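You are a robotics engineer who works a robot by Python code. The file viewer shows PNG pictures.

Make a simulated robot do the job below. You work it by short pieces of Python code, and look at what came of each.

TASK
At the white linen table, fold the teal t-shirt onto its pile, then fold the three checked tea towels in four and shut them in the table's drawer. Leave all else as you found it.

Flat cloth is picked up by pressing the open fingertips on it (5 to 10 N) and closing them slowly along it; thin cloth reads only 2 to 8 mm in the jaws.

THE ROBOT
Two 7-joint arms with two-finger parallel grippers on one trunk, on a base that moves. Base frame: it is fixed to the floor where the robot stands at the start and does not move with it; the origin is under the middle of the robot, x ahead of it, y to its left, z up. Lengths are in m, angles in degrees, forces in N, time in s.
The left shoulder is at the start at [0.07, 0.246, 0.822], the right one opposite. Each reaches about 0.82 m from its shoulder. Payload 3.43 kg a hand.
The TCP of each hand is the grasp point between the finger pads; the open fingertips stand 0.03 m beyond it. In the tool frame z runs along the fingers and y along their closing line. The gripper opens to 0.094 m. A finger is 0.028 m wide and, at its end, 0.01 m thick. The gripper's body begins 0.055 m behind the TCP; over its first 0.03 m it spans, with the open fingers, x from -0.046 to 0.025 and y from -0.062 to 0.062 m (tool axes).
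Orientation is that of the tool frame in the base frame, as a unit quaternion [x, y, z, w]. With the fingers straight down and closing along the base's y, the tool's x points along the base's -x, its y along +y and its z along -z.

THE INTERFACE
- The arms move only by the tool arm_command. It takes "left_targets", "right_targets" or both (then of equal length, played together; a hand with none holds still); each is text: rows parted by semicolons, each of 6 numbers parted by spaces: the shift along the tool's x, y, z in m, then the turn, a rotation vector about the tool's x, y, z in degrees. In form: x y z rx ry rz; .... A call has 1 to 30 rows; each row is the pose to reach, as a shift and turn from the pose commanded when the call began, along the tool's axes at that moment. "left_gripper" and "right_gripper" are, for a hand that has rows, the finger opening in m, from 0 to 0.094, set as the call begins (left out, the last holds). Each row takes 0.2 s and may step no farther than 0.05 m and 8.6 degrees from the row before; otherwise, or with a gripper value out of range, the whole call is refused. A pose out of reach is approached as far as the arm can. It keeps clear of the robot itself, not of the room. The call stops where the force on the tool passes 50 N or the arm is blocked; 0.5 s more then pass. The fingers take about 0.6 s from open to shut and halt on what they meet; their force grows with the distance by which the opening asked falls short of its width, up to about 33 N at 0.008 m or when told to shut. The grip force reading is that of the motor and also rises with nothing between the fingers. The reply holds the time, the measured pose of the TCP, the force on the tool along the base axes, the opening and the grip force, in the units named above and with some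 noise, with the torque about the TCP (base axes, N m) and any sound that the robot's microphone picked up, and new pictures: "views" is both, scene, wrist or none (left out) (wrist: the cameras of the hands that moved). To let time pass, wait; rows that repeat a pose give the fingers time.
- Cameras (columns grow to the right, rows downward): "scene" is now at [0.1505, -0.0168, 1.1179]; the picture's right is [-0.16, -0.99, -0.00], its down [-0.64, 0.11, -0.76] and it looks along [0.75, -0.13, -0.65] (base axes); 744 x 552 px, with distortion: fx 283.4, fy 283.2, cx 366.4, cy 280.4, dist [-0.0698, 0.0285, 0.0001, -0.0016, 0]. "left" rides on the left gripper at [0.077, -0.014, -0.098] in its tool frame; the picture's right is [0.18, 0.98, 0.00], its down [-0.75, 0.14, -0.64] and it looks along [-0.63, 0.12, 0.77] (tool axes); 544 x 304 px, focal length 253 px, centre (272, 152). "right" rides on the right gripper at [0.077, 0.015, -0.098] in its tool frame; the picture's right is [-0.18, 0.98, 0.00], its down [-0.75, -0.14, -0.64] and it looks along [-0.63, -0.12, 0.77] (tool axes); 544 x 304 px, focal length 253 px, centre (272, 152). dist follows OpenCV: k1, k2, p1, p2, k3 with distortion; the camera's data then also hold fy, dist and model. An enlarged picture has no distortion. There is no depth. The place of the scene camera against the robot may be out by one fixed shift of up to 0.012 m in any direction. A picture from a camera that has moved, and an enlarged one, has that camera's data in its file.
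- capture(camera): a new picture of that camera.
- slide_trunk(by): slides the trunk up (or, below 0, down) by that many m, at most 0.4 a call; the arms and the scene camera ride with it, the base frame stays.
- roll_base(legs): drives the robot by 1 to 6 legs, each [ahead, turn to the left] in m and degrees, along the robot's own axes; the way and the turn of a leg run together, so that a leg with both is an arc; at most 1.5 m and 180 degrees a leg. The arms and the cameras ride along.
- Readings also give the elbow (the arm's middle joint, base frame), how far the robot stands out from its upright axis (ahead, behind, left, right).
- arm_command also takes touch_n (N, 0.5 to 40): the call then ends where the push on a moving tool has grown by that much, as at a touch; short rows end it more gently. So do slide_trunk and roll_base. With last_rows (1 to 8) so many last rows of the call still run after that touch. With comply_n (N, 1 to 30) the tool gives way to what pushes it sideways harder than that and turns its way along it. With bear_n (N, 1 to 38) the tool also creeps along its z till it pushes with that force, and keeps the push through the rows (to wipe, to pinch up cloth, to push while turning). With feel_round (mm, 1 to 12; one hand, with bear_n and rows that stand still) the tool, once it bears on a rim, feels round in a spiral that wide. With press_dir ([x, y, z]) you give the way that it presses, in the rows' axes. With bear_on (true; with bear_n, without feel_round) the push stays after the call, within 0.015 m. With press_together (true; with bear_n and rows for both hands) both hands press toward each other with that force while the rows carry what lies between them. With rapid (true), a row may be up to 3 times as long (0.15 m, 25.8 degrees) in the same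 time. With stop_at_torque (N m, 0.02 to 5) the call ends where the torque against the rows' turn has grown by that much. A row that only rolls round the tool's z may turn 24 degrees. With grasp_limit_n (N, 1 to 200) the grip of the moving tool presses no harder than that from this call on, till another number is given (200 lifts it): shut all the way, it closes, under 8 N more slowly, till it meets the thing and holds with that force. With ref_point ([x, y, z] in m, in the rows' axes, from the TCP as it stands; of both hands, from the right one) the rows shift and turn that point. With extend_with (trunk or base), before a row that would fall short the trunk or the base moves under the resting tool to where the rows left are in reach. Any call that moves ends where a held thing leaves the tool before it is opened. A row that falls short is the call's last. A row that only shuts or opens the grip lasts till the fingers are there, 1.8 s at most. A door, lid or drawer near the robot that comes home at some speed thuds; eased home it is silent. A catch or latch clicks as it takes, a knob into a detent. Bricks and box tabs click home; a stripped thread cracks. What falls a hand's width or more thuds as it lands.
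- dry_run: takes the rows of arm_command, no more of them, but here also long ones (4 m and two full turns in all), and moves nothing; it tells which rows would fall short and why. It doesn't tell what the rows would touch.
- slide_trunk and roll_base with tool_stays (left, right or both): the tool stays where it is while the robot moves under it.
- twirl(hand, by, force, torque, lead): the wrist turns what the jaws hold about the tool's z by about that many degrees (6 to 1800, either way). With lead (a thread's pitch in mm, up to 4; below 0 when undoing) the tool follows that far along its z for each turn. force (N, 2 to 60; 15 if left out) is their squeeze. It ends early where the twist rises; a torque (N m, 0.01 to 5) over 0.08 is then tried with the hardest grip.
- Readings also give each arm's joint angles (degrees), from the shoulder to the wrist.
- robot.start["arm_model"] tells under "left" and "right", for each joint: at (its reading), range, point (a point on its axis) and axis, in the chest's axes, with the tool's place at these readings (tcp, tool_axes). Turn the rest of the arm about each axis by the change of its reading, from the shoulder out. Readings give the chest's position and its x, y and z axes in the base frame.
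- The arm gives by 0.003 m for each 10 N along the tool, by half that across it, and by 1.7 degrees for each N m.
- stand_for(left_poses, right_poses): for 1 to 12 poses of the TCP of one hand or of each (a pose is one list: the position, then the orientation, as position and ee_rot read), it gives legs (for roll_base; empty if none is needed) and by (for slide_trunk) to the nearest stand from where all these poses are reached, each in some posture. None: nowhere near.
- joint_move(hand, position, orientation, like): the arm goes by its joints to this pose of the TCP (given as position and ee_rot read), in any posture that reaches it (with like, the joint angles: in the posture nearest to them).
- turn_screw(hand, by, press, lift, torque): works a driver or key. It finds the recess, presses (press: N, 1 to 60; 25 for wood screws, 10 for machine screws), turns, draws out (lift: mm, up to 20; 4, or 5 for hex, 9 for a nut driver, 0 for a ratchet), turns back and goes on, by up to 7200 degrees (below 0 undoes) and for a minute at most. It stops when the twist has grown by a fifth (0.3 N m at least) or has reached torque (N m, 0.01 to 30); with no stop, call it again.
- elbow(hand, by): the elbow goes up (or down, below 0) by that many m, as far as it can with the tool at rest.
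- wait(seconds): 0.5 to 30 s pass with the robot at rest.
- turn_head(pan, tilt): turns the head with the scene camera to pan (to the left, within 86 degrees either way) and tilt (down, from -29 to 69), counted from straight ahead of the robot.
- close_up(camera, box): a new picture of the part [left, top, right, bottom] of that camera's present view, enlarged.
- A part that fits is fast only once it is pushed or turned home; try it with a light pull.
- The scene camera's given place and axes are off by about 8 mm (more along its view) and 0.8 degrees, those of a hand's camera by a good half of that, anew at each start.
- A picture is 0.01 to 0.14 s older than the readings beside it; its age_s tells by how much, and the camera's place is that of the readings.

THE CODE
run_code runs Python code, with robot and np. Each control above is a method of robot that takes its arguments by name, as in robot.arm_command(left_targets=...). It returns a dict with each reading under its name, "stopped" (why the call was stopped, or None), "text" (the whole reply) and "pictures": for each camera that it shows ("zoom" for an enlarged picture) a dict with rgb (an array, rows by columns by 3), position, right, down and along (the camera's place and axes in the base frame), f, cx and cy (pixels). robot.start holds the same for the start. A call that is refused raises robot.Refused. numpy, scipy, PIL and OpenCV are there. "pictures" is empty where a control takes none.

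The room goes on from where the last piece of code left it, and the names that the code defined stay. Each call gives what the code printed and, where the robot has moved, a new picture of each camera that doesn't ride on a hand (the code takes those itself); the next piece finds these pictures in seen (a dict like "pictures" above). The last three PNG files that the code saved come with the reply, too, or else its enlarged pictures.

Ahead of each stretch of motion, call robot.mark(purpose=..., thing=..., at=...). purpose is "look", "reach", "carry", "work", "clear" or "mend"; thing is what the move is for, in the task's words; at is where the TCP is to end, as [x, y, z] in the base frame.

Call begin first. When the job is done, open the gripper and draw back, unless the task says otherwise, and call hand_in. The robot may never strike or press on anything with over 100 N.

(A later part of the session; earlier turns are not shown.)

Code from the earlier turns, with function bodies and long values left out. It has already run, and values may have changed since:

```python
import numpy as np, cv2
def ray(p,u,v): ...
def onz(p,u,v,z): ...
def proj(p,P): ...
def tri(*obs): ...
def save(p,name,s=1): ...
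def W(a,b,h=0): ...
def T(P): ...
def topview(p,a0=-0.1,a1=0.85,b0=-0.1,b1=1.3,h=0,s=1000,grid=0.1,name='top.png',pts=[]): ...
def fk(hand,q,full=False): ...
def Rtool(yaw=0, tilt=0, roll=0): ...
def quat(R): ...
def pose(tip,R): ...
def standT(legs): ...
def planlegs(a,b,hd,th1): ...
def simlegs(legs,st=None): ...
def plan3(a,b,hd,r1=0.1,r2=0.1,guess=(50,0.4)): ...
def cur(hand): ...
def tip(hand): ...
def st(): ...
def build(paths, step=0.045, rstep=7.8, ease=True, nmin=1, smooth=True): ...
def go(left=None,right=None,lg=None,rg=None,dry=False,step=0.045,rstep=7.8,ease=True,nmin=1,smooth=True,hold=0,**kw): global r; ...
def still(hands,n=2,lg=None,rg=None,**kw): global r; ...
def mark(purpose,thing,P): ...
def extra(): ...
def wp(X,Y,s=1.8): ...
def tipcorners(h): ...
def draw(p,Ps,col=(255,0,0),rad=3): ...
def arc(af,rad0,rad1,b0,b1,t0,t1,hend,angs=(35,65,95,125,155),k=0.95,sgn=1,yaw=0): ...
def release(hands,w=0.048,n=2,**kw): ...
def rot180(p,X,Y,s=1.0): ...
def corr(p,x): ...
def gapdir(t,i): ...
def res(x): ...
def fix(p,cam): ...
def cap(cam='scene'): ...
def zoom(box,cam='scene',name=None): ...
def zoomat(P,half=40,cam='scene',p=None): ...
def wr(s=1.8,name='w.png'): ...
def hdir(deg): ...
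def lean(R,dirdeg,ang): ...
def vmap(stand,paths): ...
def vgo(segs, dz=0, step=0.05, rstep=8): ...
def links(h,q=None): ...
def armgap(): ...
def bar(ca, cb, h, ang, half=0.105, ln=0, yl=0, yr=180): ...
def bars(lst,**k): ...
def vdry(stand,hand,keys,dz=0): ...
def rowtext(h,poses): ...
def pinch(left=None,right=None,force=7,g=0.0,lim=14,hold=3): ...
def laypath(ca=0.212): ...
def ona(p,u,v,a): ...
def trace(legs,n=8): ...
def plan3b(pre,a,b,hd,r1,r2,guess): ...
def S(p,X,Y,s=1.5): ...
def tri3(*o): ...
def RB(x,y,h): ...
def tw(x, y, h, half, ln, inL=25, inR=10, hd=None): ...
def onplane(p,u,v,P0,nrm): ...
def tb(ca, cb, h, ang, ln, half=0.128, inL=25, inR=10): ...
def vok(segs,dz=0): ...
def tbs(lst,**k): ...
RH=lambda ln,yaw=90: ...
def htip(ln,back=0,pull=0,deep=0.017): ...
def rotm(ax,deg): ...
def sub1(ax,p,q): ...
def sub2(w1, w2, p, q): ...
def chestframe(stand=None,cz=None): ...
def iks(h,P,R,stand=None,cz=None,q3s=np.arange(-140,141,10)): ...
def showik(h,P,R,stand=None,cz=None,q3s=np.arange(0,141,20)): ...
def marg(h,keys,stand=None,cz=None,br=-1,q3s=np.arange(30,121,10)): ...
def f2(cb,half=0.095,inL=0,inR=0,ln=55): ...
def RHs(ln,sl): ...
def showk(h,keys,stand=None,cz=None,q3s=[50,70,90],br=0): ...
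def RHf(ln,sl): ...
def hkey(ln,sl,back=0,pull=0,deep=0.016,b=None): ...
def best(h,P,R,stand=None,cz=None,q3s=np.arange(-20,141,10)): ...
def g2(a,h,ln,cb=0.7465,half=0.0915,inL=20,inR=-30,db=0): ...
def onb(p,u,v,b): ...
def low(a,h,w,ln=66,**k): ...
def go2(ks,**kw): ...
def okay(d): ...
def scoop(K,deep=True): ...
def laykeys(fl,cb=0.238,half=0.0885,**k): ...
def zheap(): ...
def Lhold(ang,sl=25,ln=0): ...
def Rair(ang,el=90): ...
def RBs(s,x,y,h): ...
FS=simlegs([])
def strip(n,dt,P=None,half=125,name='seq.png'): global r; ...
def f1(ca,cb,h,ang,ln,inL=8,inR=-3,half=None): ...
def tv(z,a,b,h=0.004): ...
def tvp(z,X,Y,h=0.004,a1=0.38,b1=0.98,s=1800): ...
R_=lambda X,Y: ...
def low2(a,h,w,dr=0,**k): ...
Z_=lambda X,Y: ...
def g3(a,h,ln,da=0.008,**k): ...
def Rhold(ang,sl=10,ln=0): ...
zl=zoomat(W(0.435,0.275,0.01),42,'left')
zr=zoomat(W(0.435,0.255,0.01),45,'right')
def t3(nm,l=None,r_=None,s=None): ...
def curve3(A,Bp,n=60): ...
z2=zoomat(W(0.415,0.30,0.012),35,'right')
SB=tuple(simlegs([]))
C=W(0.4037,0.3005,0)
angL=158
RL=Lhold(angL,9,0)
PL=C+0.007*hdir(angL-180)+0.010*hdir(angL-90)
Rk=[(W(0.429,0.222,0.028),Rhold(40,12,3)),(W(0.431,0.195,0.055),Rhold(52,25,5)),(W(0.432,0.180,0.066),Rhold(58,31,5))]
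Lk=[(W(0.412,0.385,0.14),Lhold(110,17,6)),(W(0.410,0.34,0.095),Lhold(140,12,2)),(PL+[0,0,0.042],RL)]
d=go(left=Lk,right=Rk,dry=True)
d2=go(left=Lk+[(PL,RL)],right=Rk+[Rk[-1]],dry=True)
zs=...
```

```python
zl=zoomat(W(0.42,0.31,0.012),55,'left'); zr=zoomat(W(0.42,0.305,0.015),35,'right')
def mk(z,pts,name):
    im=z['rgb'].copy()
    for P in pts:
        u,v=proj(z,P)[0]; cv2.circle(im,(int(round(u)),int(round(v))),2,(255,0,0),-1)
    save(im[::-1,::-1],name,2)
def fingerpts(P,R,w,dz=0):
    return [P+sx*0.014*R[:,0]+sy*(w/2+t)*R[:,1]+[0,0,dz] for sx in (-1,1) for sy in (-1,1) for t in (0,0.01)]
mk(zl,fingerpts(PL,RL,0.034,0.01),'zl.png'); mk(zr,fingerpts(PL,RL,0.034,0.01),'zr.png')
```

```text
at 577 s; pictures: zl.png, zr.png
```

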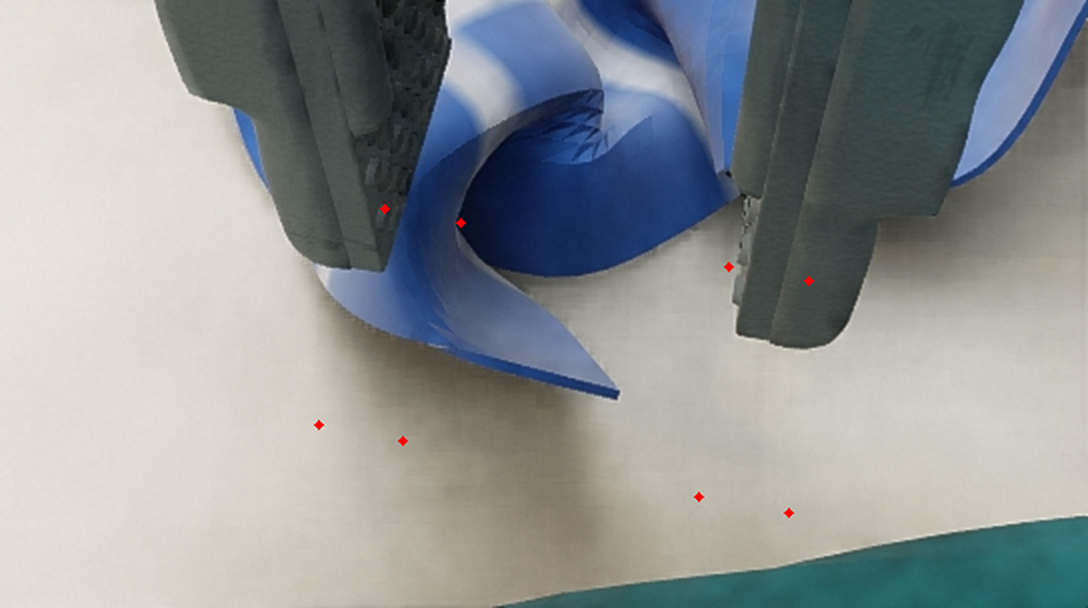

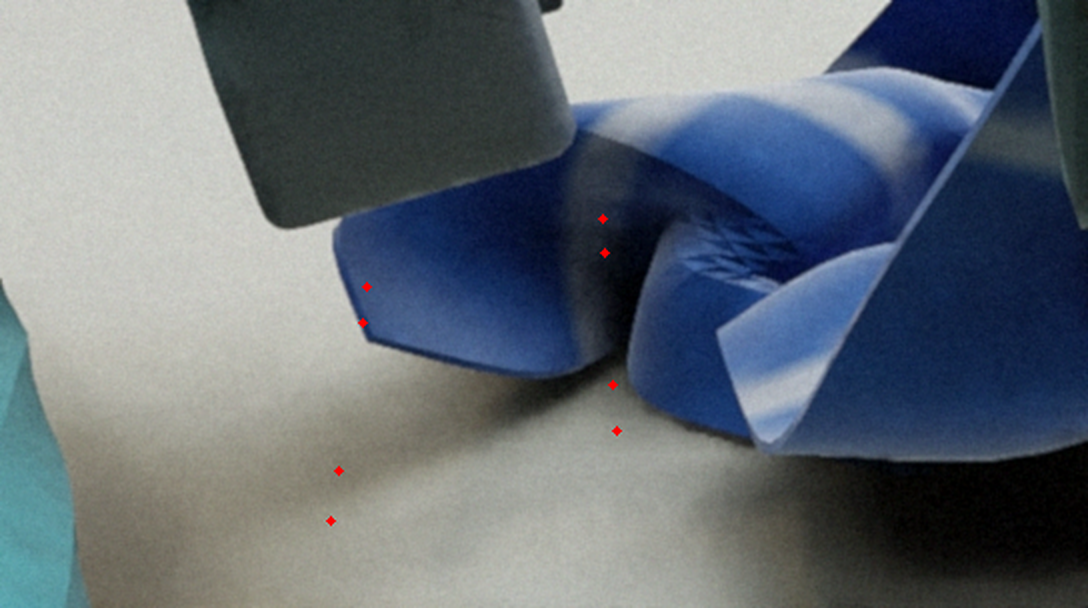

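```python
t3('corner',(619,396),(370,340)); 
print('short'); se=curve3([rot180(zr,*v,2) for v in [(430,354),(490,369),(550,378),(585,368),(612,348)]],[rot180(zl,*v,2) for v in [(619,393),(570,330),(520,290),(480,262),(460,238),(458,215),(470,180),(500,140)]])
print('long'); le=curve3([rot180(zr,*v,2) for v in [(355,300),(336,245),(338,222)]],[rot180(zl,*v,2) for v in [(619,398),(530,374),(450,350),(380,330),(335,300),(315,265)]])
print('ridge'); curve3([rot180(zr,*v,2) for v in [(590,135),(660,160),(720,190)]],[rot180(zl,*v,2) for v in [(420,190),(450,155),(500,122),(560,97),(600,90)]])
print('pleat'); curve3([rot180(zr,*v,2) for v in [(632,385),(660,412),(745,438)]],[rot180(zl,*v,2) for v in [(470,250),(510,271),(560,277),(620,262),(680,230),(738,195)]])
print(T(PL))
```

```text
corner [0.4023 0.3043 0.0175] [0.0006 0.0006]
short
[0.4077 0.3044 0.0134] 0.0001 0.23333333333333334
[0.4139 0.3052 0.0088] 0.0 0.6166666666666667
[0.4208 0.3066 0.0044] 0.0 1.1
[0.4259 0.3094 0.0027] 0.0 1.6666666666666667
[0.4307 0.3128 0.0021] 0.0 2.4
long
[0.4017 0.3067 0.0211] 0.0 0.2
[0.4023 0.3128 0.0251] 0.0 0.8333333333333334
[0.4039 0.3167 0.026 ] 0.0 1.3166666666666667
ridge
[0.4327 0.3164 0.0281] 0.0 1.3666666666666667
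[0.4381 0.31   0.0253] 0.0 2.2333333333333334
[0.4427 0.3046 0.0219] 0.0 2.816666666666667
pleat
[0.43   0.3054 0.0009] 0.0007 1.9833333333333334
[ 0.4327  0.3048 -0.0035] 0.0009 1.9833333333333334
[ 0.4357  0.2894 -0.0018] 0.0 3.75
[0.4139 0.3071 0.    ]
at 577 s; pictures: none, as the robot has not moved
```

```python
RL=Lhold(163,7,0); PL=W(0.4098,0.3052,0)
ks=[(PL+[0,0,0.028],RL),(PL+[0,0,0.0055],RL)]
d=go(left=ks,dry=True)
if okay(d):
    mark('reach','blue tea towel',PL+[0,0,0.03])
    go(left=ks,step=0.014); st()
    zl=zoomat(tip('left')+[0,0,0.008],60,'left'); zr=zoomat(W(0.42,0.305,0.015),35,'right')
    save(zl['rgb'][::-1,::-1],'zl.png',2); save(zr['rgb'][::-1,::-1],'zr.png',2)
    zs=zoomat(W(0.42,0.31,0.02),30,'scene'); save(zs,'z.png',1.2)
```

```text
2 rows: every row is in reach
left tip [0.4101 0.3049 0.0054] zdir [ 0.12 -0.04 -0.99] w 0.0338 gf 0.0 F [0.0, 0.1, 0.0] q [73.2, -12.5, 84.3, 37.1, -80.3, -85.9, 87.8] elb [0.29 0.62 0.31]
right tip [0.4317 0.1803 0.0618] zdir [ 0.34  0.4  -0.85] w 0.0019 gf 16.5 F [-0.1, -1.0, -0.6] q [80.9, 33.2, 79.4, 54.6, -38.5, -67.2, -58.6] elb [0.04 0.15 0.35]
t 578.0 stopped None base [ -0.0828   0.6341 -26.3454] chest z 1.2129
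at 578 s; pictures: scene, zl.png, zr.png, z.png
```

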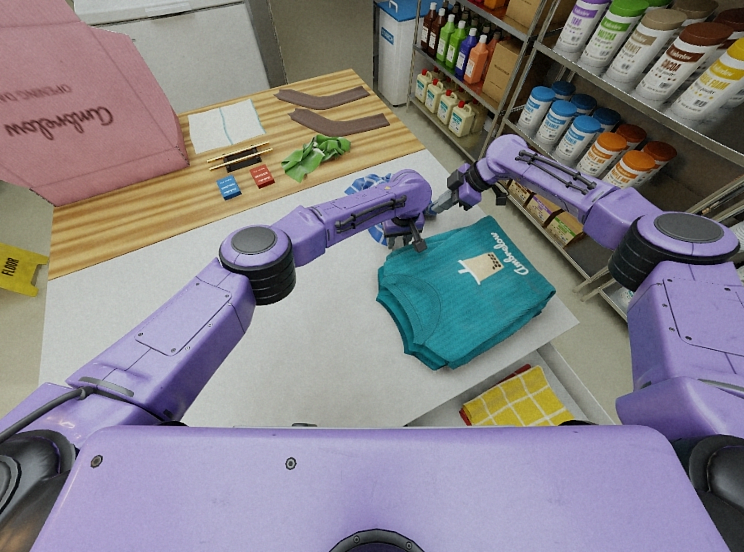

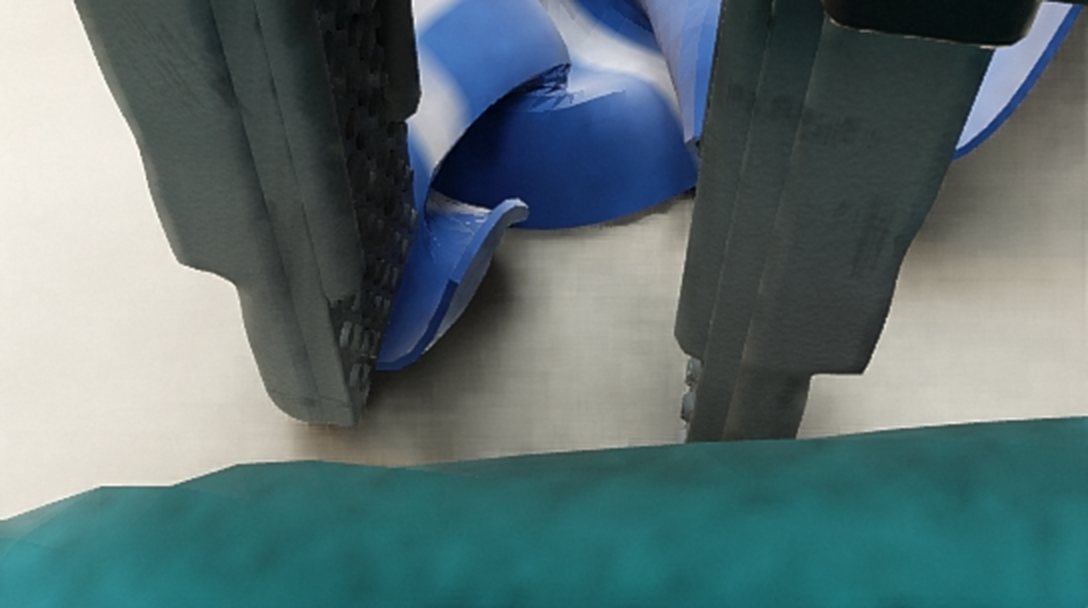

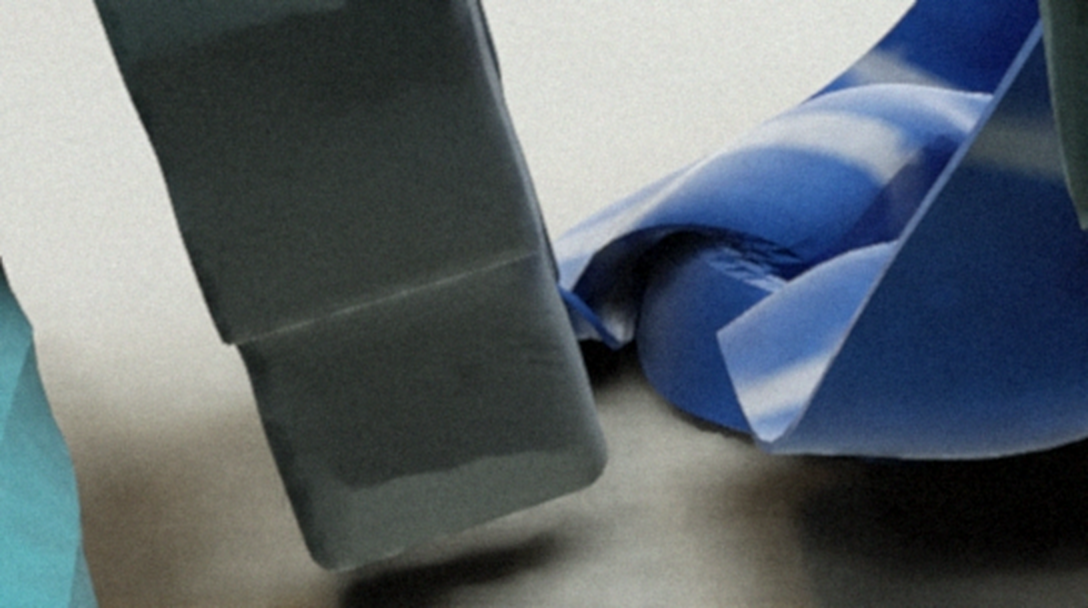

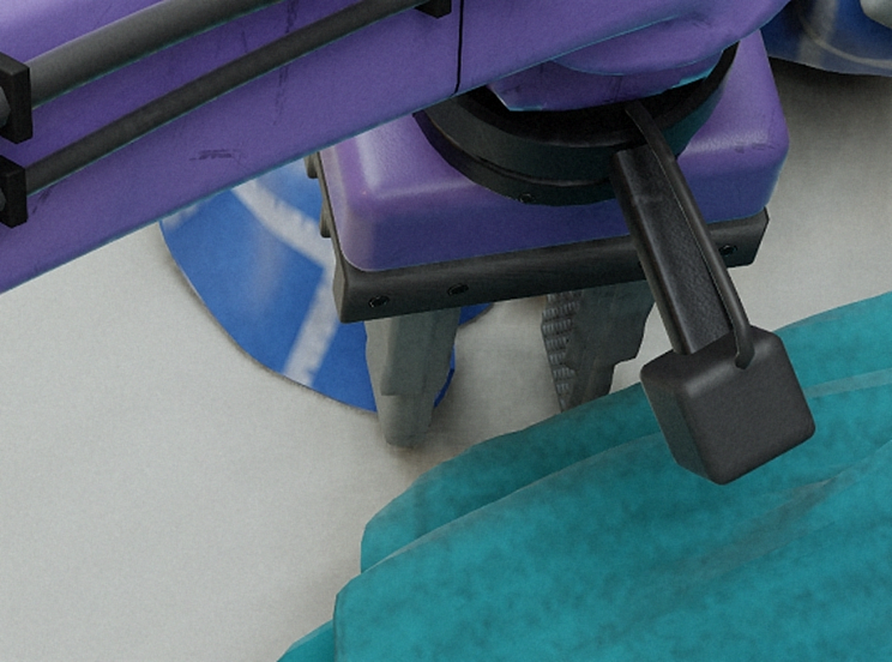

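```python
pinch(left=(PL+[0,0,0.003],RL),force=5,lim=17,hold=2); st()
zl=zoomat(tip('left')+[0,0,0.008],60,'left'); zr=zoomat(W(0.42,0.305,0.015),35,'right')
save(zl['rgb'][::-1,::-1],'zl.png',2); save(zr['rgb'][::-1,::-1],'zr.png',2)
```

```text
pressed [('left', array([0.4101, 0.3044, 0.0011]), [-0.2, -0.1, 7.4])]
left tip [0.41   0.3047 0.0011] zdir [ 0.12 -0.04 -0.99] w 0.0021 gf 16.8 F [0.8, 0.7, 4.9] q [72.8, -13.6, 83.9, 34.8, -79.9, -85.2, 85.9] elb [0.28 0.62 0.31]
right tip [0.4311 0.1806 0.0623] zdir [ 0.34  0.4  -0.85] w 0.0019 gf 17.1 F [0.1, -0.9, -0.2] q [80.9, 33.3, 79.4, 54.7, -38.5, -67.2, -58.6] elb [0.04 0.15 0.35]
t 581.6 stopped None base [ -0.0828   0.6341 -26.3454] chest z 1.2129
at 582 s; pictures: scene, zl.png, zr.png
```

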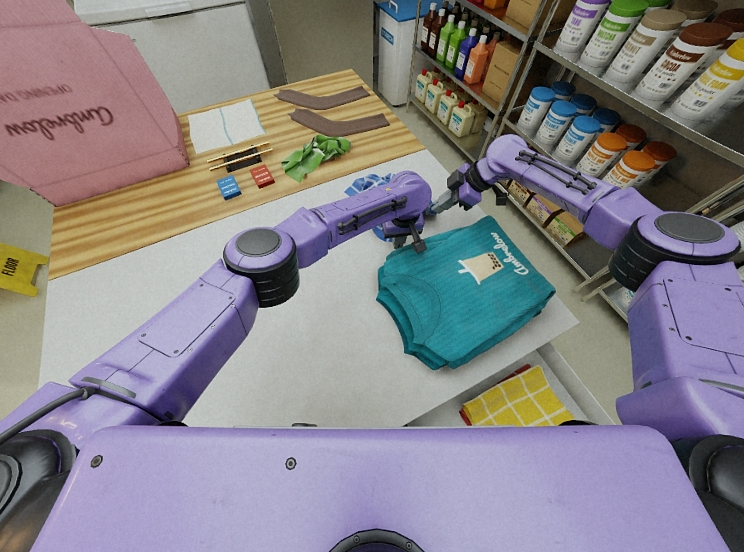

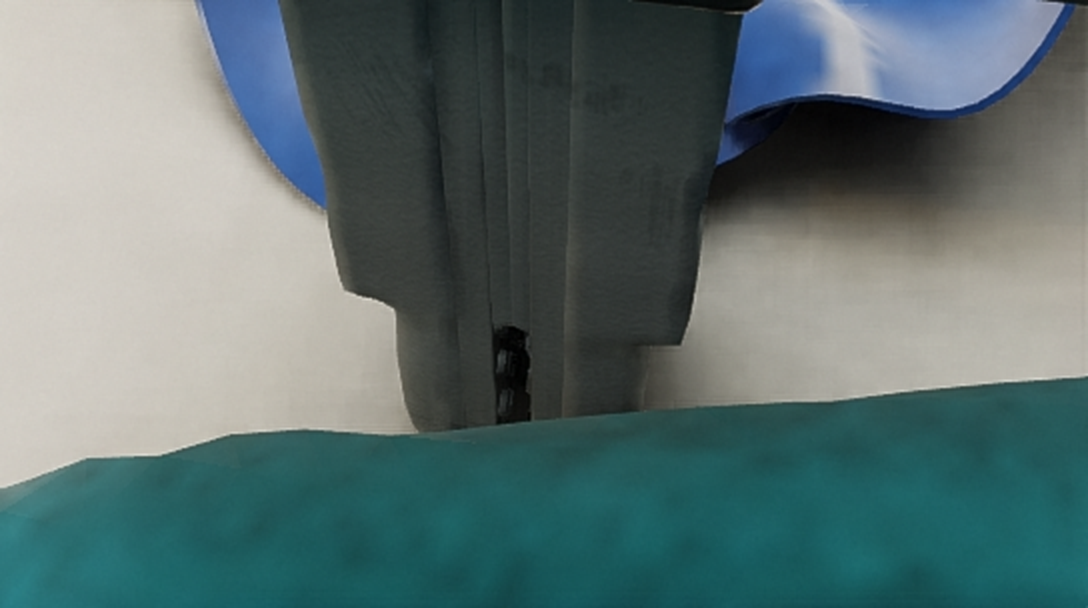

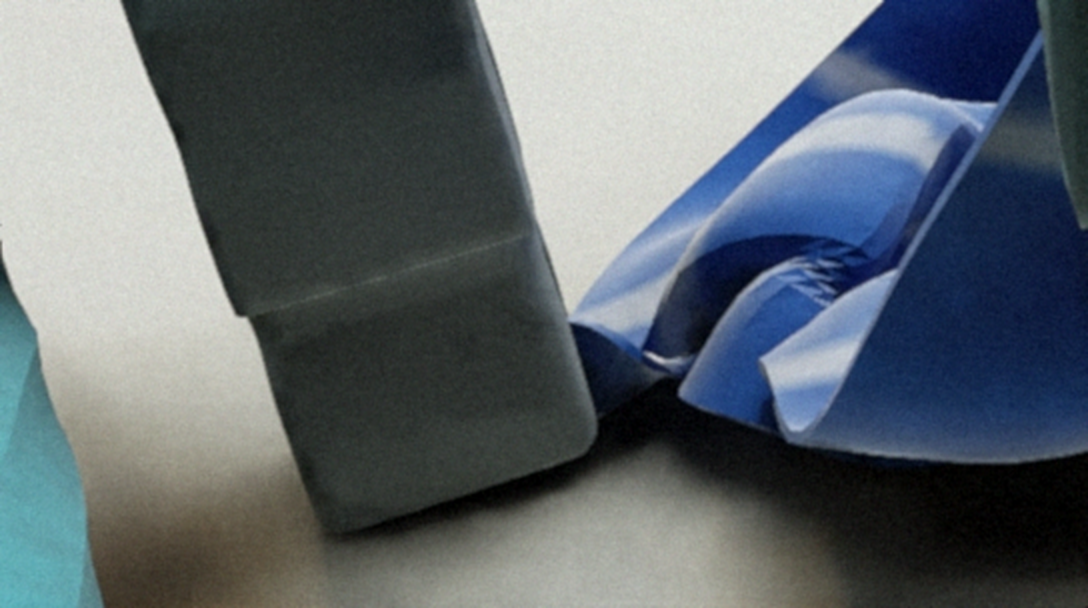

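```python
ks=[((W(0.412,0.311,0.032),Lhold(157,10,0)),(W(0.434,0.181,0.078),Rhold(60,30,6))),
    ((W(0.432,0.36,0.12),Lhold(122,18,6)),(W(0.442,0.19,0.14),Rhold(72,24,12))),
    tb(0.455,0.325,0.25,86,19,half=0.112,inL=20,inR=15),
    tb(0.46,0.38,0.40,72,27,half=0.128,inL=17,inR=9),
    tb(0.455,0.43,0.51,58,32,half=0.134,inL=14,inR=5),
    tb(0.42,0.46,0.56,45,30,half=0.136,inL=12,inR=3)]
for L_,R_ in ks:
    print(np.round(T(L_[0]),3),best('left',L_[0]-0.03*L_[1][:,2],L_[1],SB,1.213),np.round(T(R_[0]),3),best('right',R_[0]-0.03*R_[1][:,2],R_[1],SB,1.213))
d=go2(ks,dry=True)
HY=0.138
for k in [f1(0.115,0.878,0.455,0,16),f1(0.115,0.865,0.465,0,18)]:
    print(best('left',k[0][0]-0.03*k[0][1][:,2],k[0][1],FS,1.213),best('right',k[1][0]-0.03*k[1][1][:,2],k[1][1],FS,1.213))
```

```text
[0.412 0.311 0.032] (19, [76, -3, 90, 55, -82, -93, 92]) [0.434 0.181 0.078] (56, [90, 35, 70, 58, -31, -67, -59])
[0.432 0.36  0.12 ] (40, [85, 17, 90, 85, -82, -92, 65]) [0.442 0.19  0.14 ] (58, [92, 35, 80, 62, -41, -77, -58])
[0.463 0.437 0.25 ] (39, [127, 33, 60, 104, -62, -64, 13]) [0.447 0.213 0.25 ] (58, [104, 35, 80, 68, -41, -85, -58])
[0.5   0.502 0.4  ] (44, [119, 47, 90, 99, -52, -95, -2]) [0.42  0.258 0.4  ] (52, [117, 36, 90, 84, -50, -98, -20])
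[0.526 0.544 0.51 ] (47, [122, 46, 100, 82, -40, -110, -21]) [0.384 0.316 0.51 ] (39, [125, 25, 100, 82, -44, -124, 15])
[0.516 0.556 0.56 ] (40, [127, 39, 100, 67, -26, -123, -31]) [0.324 0.364 0.56 ] (27, [142, 17, 90, 77, -21, -136, 38])
21 rows: every row is in reach
(36, [133, 29, 70, 64, 1, -124, -77]) (18, [146, 2, 90, 84, 19, -145, 119])
(36, [133, 28, 70, 61, 2, -122, -78]) (13, [156, 1, 80, 84, 22, -140, 107])
at 582 s; pictures: scene
```

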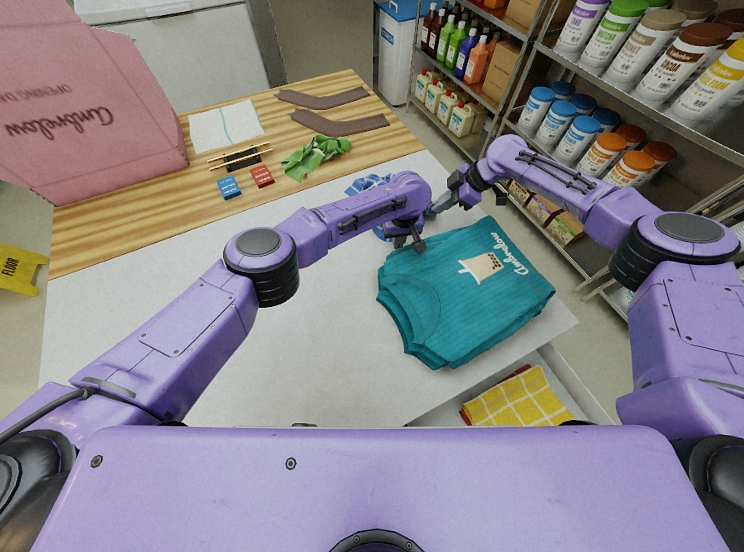

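```python
mark('carry','blue tea towel',W(0.42,0.46,0.585))
go2(ks,step=0.04); st()
print(np.linalg.norm(tip('left')-tip('right')))
zs=zoomat(W(0.43,0.45,0.33),130,'scene'); save(zs,'z.png',1.4); wr()
```

```text
left tip [0.5177 0.5578 0.5567] zdir [ 0.2  -0.49 -0.85] w 0.0019 gf 17.0 F [1.4, 1.0, -0.2] q [117.3, 39.8, 111.3, 71.4, -33.9, -125.3, -27.2] elb [0.35 0.88 0.51]
right tip [0.3252 0.3627 0.5602] zdir [ 0.39 -0.31 -0.87] w 0.0019 gf 16.8 F [0.0, -0.3, -0.2] q [154.5, 16.9, 69.8, 80.3, -21.1, -114.6, 20.9] elb [-0.03  0.27  0.65]
t 586.8 stopped None base [ -0.0828   0.6341 -26.3454] chest z 1.2129
0.2741764579691457
at 588 s; pictures: scene, z.png, w.png
```

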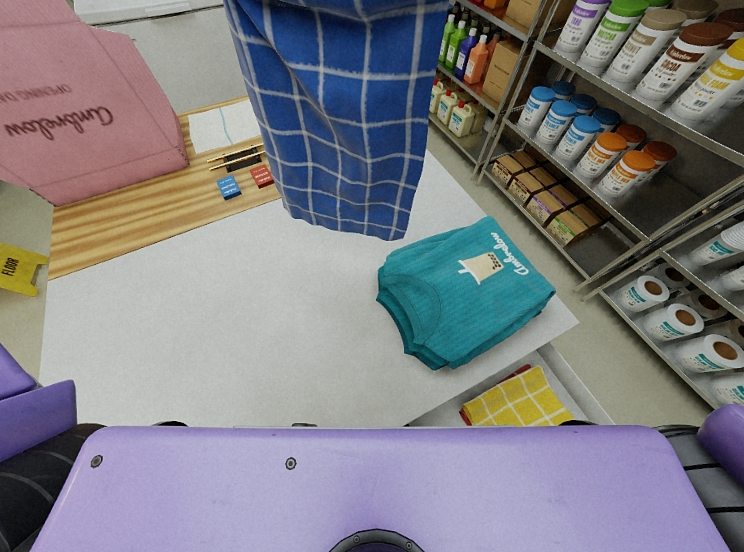

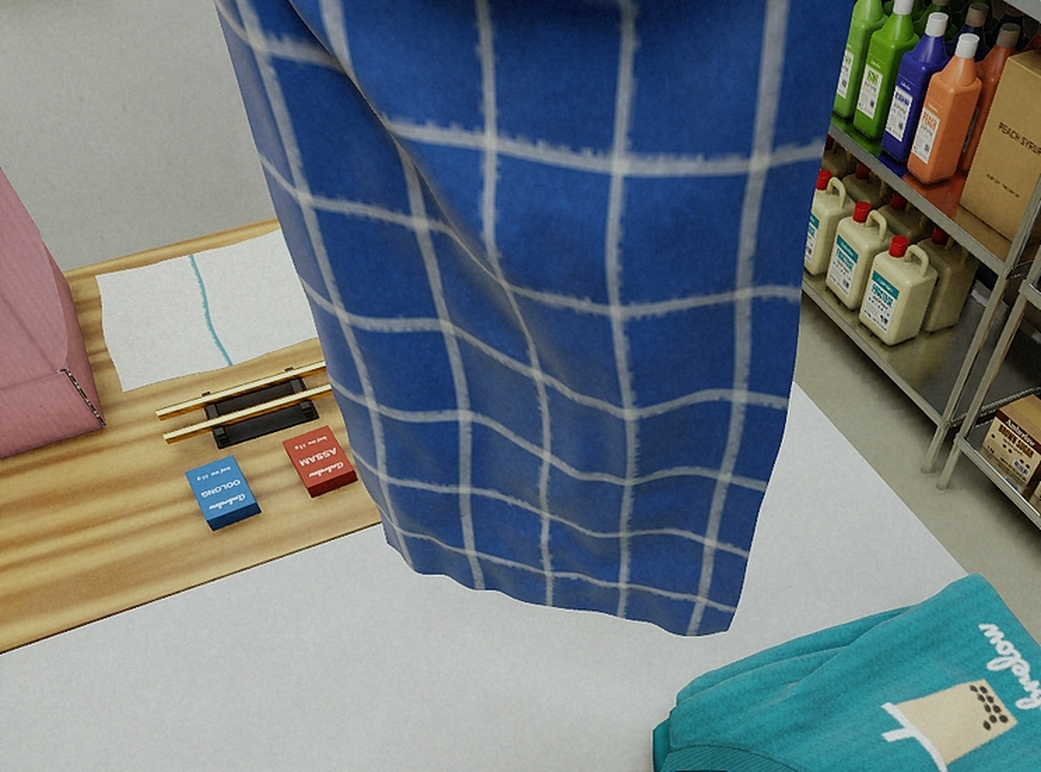

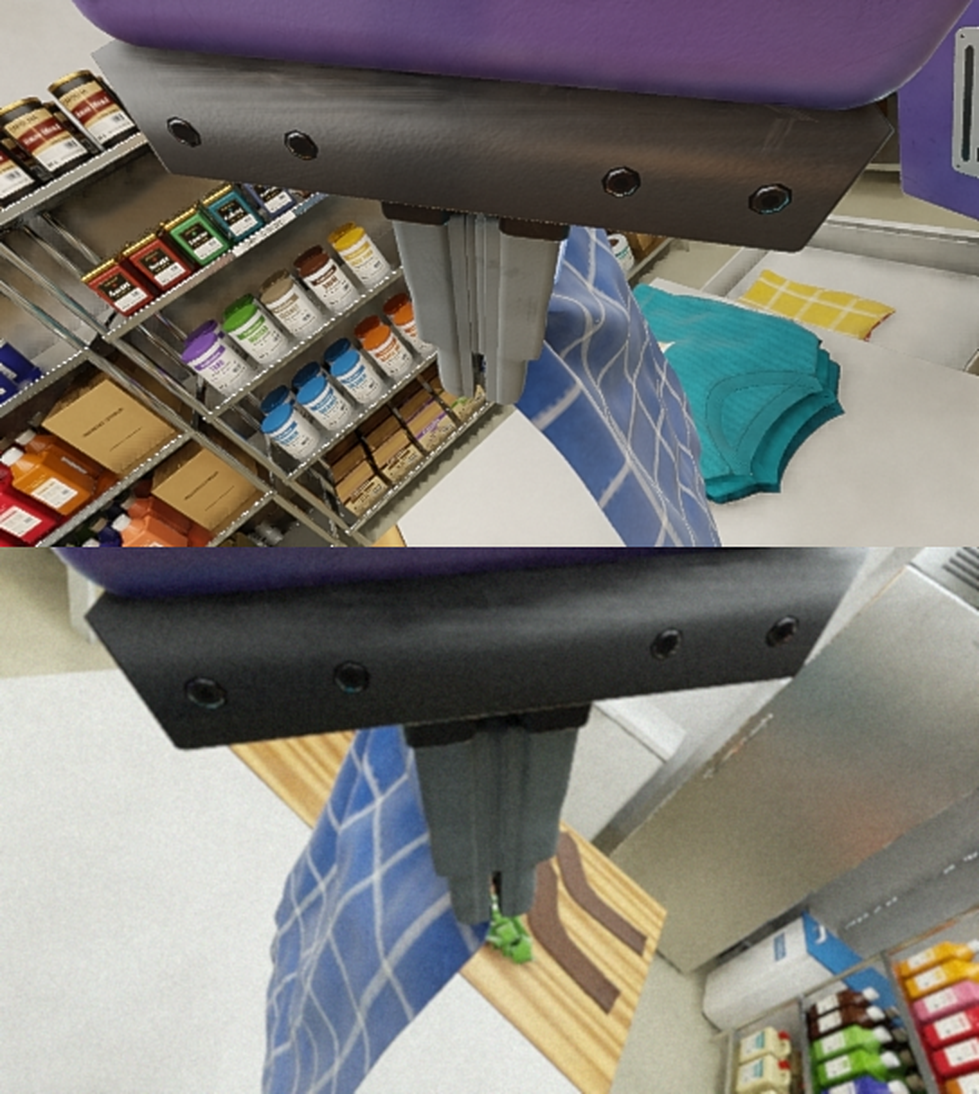

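```python
p=cap('scene')
def onplane(p,u,v,P0,n):
    o,d=ray(p,u,v); return o+d*((P0-o)@n)/(d@n)
mid=(tip('left')+tip('right'))/2+0.01*hdir(-45)
for uv in [(292,214),(345,231),(403,239)]: print(T(onplane(p,*uv,mid,hdir(-45))))
for r1,r2 in [(-0.15,-0.15),(-0.2,-0.12),(-0.12,-0.12)]:
    lg=plan3(*FS,r1,r2,guess=(-40,-0.2)); print(np.round(lg,3).tolist(),simlegs(lg),simlegs(lg[:1]),simlegs(lg[:2]))
```

```text
[0.5141 0.5387 0.1428]
[0.4214 0.446  0.1314]
[0.327  0.3516 0.1581]
[[-0.113, -42.987], [-0.175, 0.0], [-0.12, 45.787]] [ -0.2987   0.9635 -23.5454] [ -0.1566   0.7156 -69.3321] [ -0.2182   0.879  -69.3321]
[[-0.156, -44.566], [-0.153, 0.0], [-0.099, 47.366]] [ -0.2987   0.9635 -23.5454] [ -0.1831   0.7479 -70.9111] [ -0.2332   0.8928 -70.9111]
[[-0.081, -38.644], [-0.235, 0.0], [-0.087, 41.444]] [ -0.2987   0.9635 -23.5454] [ -0.1383   0.6909 -64.9898] [ -0.2379   0.9043 -64.9898]
at 590 s; pictures: none, as the robot has not moved
```

```python
lg=plan3(*FS,-0.12,-0.12,guess=(-40,-0.2))
mark('carry','blue tea towel',W(0.21,0.81,0.585))
r=robot.roll_base(legs=lg); st(); wr()
```

```text
left tip [0.3066 0.9184 0.5571] zdir [ 0.22 -0.48 -0.85] w 0.0019 gf 16.5 F [1.0, 1.0, 0.3] q [117.0, 41.1, 113.0, 74.4, -33.1, -126.5, -24.7] elb [0.12 1.24 0.51]
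right tip [0.125  0.7139 0.5606] zdir [ 0.41 -0.29 -0.87] w 0.0019 gf 16.6 F [0.7, 0.1, -0.1] q [156.4, 18.0, 70.0, 82.9, -20.6, -114.3, 22.1] elb [-0.24  0.6   0.65]
t 596.5 stopped None base [ -0.2958   0.9584 -23.0454] chest z 1.215
at 597 s; pictures: scene, w.png
```

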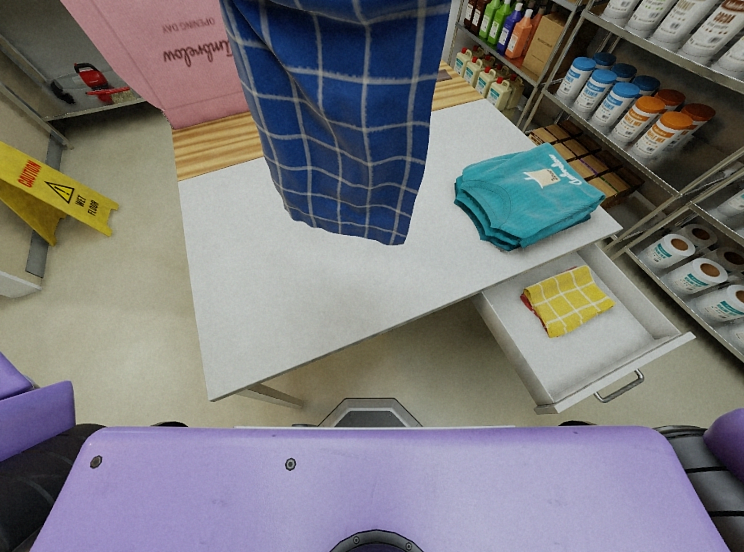

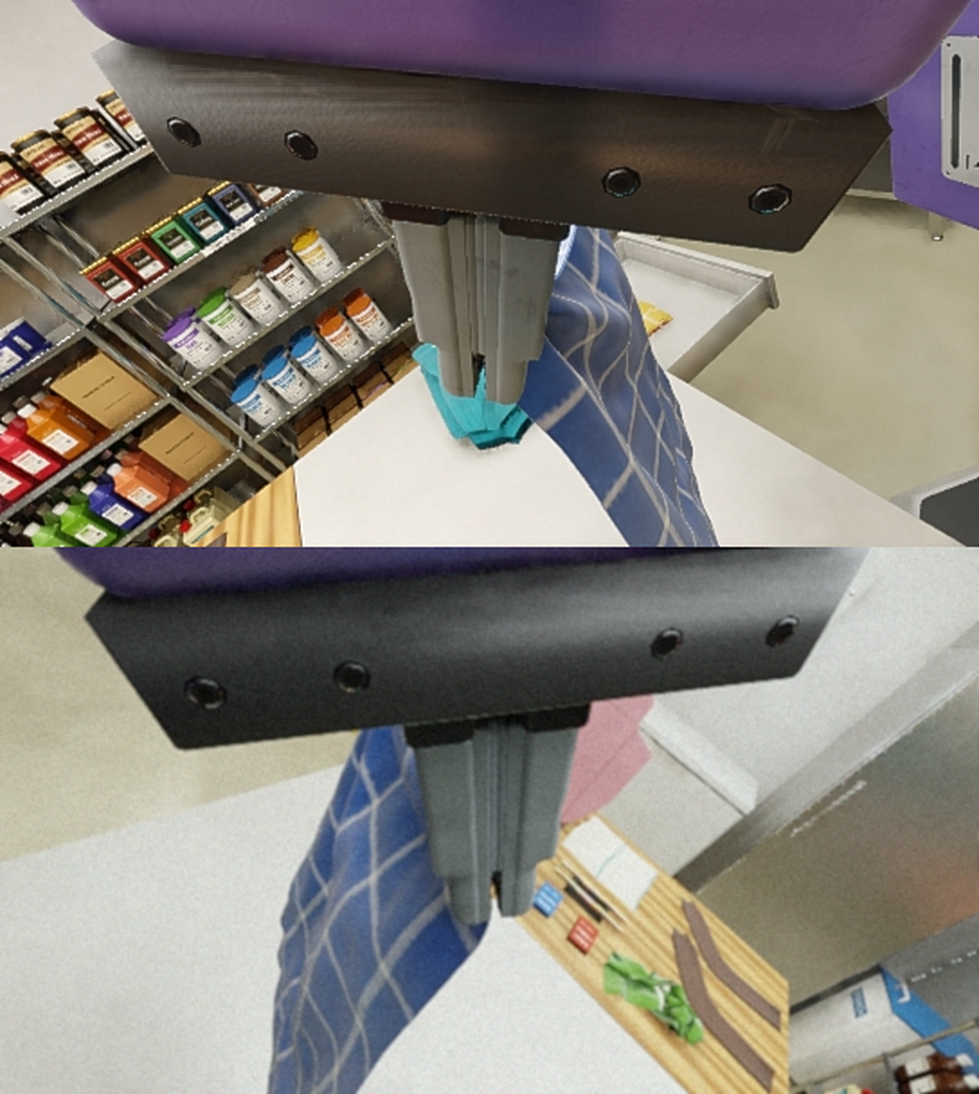

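```python
HY=0.141; CA=0.131
ks=[tb(0.178,0.853,0.515,25,23,half=0.139,inL=10,inR=0),f1(CA,0.878,0.462,0,16)]
lay=[f1(CA,*v) for v in [(.82,.432,0,18),(.755,.394,0,21),(.685,.338,0,26),(.568,.228,0,35)]]
fold=[f1(CA,b,h,0,ln,6,0) for b,h,ln in [(.595,.20,36),(.672,.175,40),(.765,.10,45),(.826,.02,48)]]
d=go2(ks,dry=True); d2=go2(ks+lay+fold,dry=True)
if okay(d) and okay(d2):
    mark('carry','blue tea towel',W(CA,0.885,0.49))
    go2(ks,step=0.04,rstep=6); st(); print(np.linalg.norm(tip('left')-tip('right'))); wr()
```

```text
8 rows: every row is in reach
25 rows: left hand would fall short: row 16 (row 16: the arm is stretched; short by 0.042 m and 3.0 degrees; another posture of the arm reaches the last pose; with extend_with the robot looks for a place from which the rows are in reach)
at 599 s; pictures: scene
```

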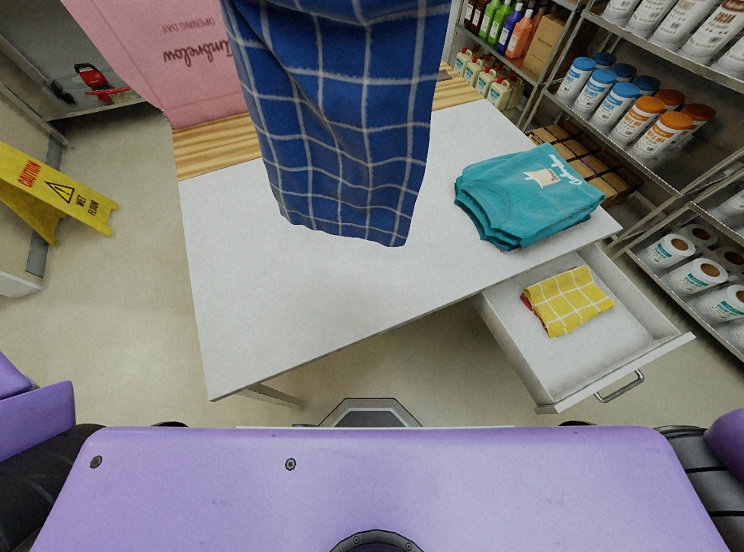

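```python
DB=0.02
ks=[tb(0.178,0.863,0.515,25,23,half=0.139,inL=10,inR=0),f1(CA,0.878+DB,0.462,0,16)]
lay=[f1(CA,b+DB,h,0,ln,iL,-3) for b,h,ln,iL in [(.82,.432,18,7),(.755,.394,22,5),(.685,.338,28,2),(.568,.228,37,-1)]]
fold=[f1(CA,b+DB,h,0,ln,iL,0) for b,h,ln,iL in [(.595,.20,38,0),(.672,.175,41,3),(.765,.10,45,5),(.826,.02,48,6)]]
for L_,R_ in ks+lay+fold:
    print(np.round(T(L_[0]),3),best('left',L_[0]-0.03*L_[1][:,2],L_[1],None,1.215),np.round(T(R_[0]),3),best('right',R_[0]-0.03*R_[1][:,2],R_[1],None,1.215))
d=go2(ks,dry=True); d2=go2(ks+lay+fold,dry=True)
if okay(d) and okay(d2):
    mark('carry','blue tea towel',W(CA,0.905,0.49))
    go2(ks,step=0.04,rstep=6); st(); print(np.linalg.norm(tip('left')-tip('right'))); wr()
```

```text
[0.304 0.922 0.515] (35, [134, 38, 80, 62, -6, -125, -56]) [0.052 0.804 0.515] (13, [156, 6, 80, 80, 7, -141, 74])
[0.272 0.898 0.462] (35, [134, 32, 70, 63, 2, -127, -77]) [-0.01   0.898  0.462] (17, [148, -2, 90, 79, 22, -146, 120])
[0.272 0.84  0.432] (44, [125, 28, 80, 64, -9, -119, -76]) [-0.01   0.84   0.432] (19, [143, 7, 90, 92, 14, -144, 120])
[0.272 0.775 0.394] (48, [115, 25, 90, 65, -24, -109, -76]) [-0.01   0.775  0.394] (23, [146, 15, 80, 104, 4, -133, 107])
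[0.272 0.705 0.338] (44, [108, 21, 90, 68, -38, -90, -81]) [-0.01   0.705  0.338] (25, [135, 24, 80, 116, -6, -138, 114])
[0.272 0.588 0.228] (31, [94, 8, 90, 58, -58, -66, -90]) [-0.01   0.588  0.228] (15, [153, 17, 40, 128, -39, -92, 81])
[0.272 0.615 0.2  ] (38, [90, 15, 90, 67, -61, -62, -91]) [-0.01   0.615  0.2  ] (12, [155, 6, 40, 131, -41, -80, 83])
[0.272 0.692 0.175] (54, [87, 31, 90, 82, -59, -58, -97]) [-0.01   0.692  0.175] (19, [128, 6, 60, 124, -38, -112, 115])
[0.272 0.785 0.1  ] (51, [76, 48, 90, 92, -56, -49, -116]) [-0.01   0.785  0.1  ] (9, [92, -6, 70, 107, -28, -154, 156])
[0.272 0.846 0.02 ] (37, [50, 52, 110, 89, -56, -52, -133]) [-0.01   0.846  0.02 ] None
8 rows: every row is in reach
25 rows: right hand would fall short: row 24 (row 24: the arm would meet the robot's body; short by 0.008 m and 0.0 degrees; another posture of the arm reaches the last pose; with extend_with the robot looks for a place from which the rows are in reach)
at 599 s; pictures: scene
```

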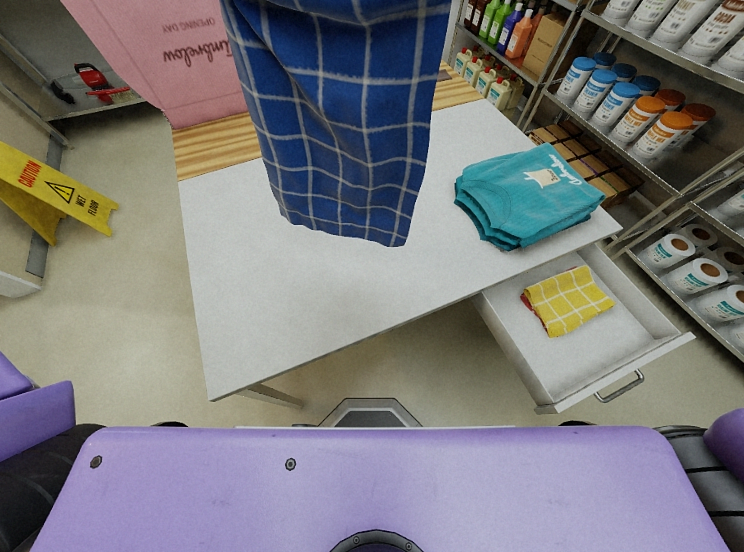

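```python
DB=0.0
ks=[tb(0.178,0.853,0.515,25,23,half=0.139,inL=10,inR=0),f1(CA,0.878+DB,0.462,0,16)]
lay=[f1(CA,b+DB,h,0,ln,iL,-3) for b,h,ln,iL in [(.82,.432,18,7),(.755,.394,22,4),(.685,.338,28,1),(.568,.228,38,-3)]]
fold=[f1(CA,b+DB,h,0,ln,iL,0) for b,h,ln,iL in [(.595,.20,38,-1),(.672,.175,41,3),(.765,.10,45,5),(.826,.02,47,6)]]
out=[f1(CA,b+DB,h,0,ln,6,0) for b,h,ln in [(.853,.032,44),(.858,.065,36)]]
d=go2(ks,dry=True); d2=go2(ks+lay+fold,dry=True); d3=go2(ks+lay+fold+out,dry=True)
if okay(d) and okay(d2):
    mark('carry','blue tea towel',W(CA,0.885,0.49))
    go2(ks,step=0.04,rstep=6); st(); print(np.linalg.norm(tip('left')-tip('right'))); wr()
```

```text
8 rows: every row is in reach
25 rows: every row is in reach
26 rows: every row is in reach
left tip [0.2694 0.8778 0.4608] zdir [-0.14 -0.27 -0.95] w 0.0019 gf 17.0 F [-0.2, 1.2, 0.1] q [111.0, 32.1, 106.5, 68.2, -12.4, -141.9, -55.0] elb [0.13 1.18 0.5 ]
right tip [-0.0126  0.8773  0.4606] zdir [-0.05 -0.28 -0.96] w 0.0019 gf 16.2 F [1.0, -0.6, -0.2] q [157.7, 2.5, 78.1, 90.4, 16.0, -128.2, 100.6] elb [-0.22  0.68  0.66]
t 602.5 stopped None base [ -0.2957   0.9583 -23.0454] chest z 1.2154
0.2819708391621098
at 603 s; pictures: scene, w.png
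```

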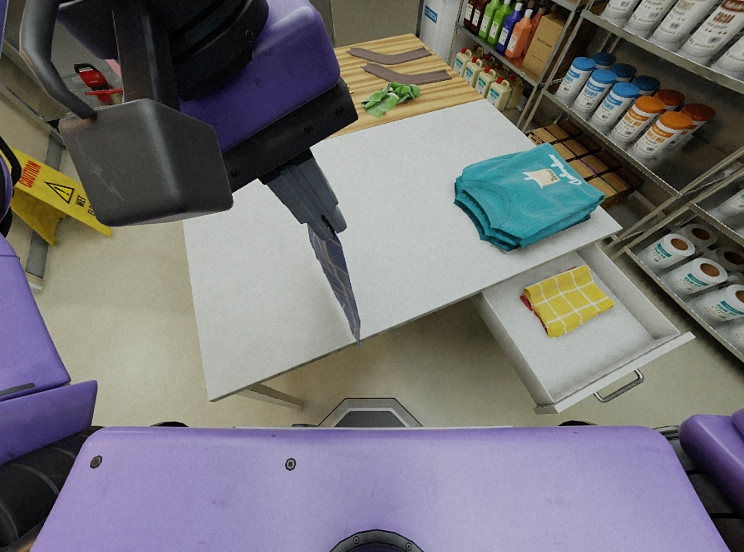

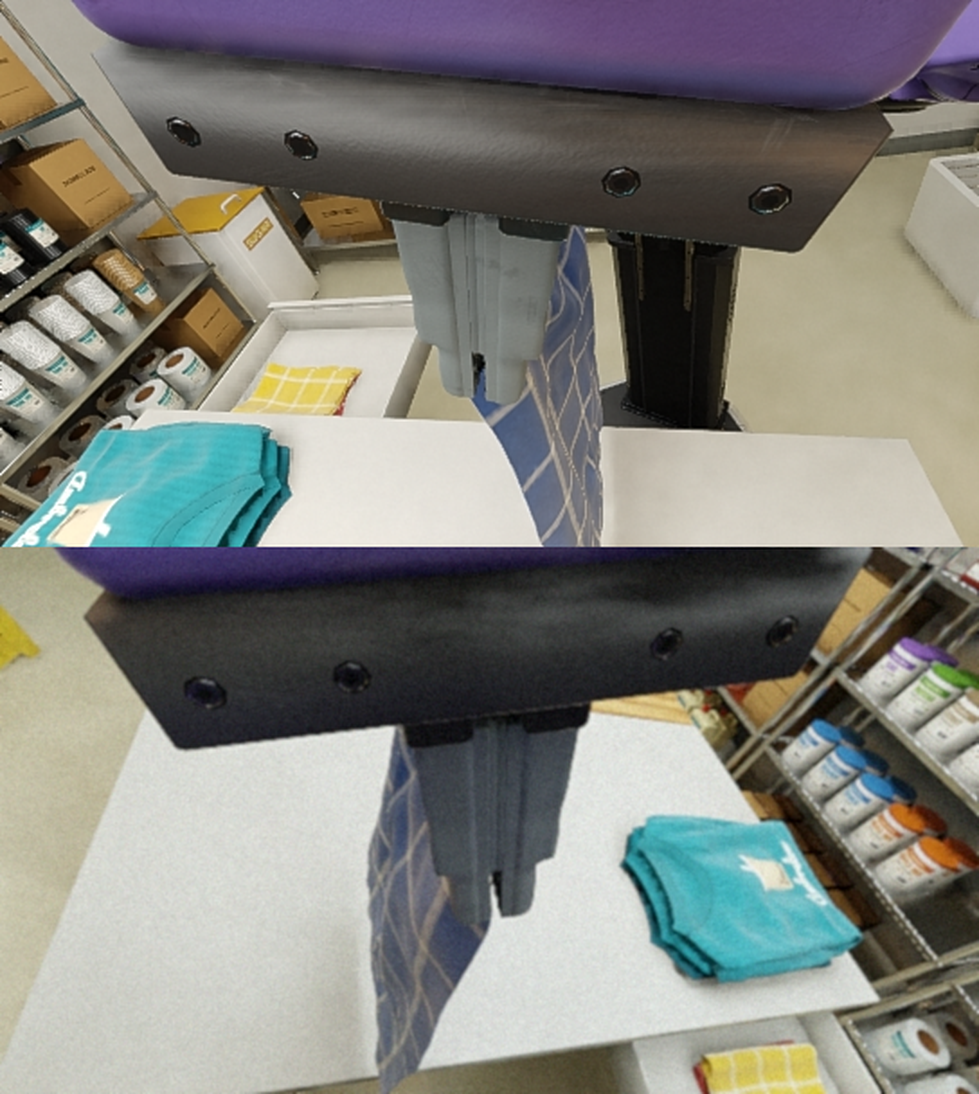

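```python
zs=zoomat(W(0.0,0.87,0.03),45,'scene'); save(zs,'z.png',1.2)
zr=zoomat(W(0.02,0.87,0.03),45,'right'); save(zr['rgb'][::-1,::-1],'zr.png',2)
zl=zoomat(W(0.05,0.87,0.03),70,'left'); save(zl['rgb'][::-1,::-1],'zl.png',2)
```

```text
at 603 s; pictures: z.png, zr.png, zl.png
```

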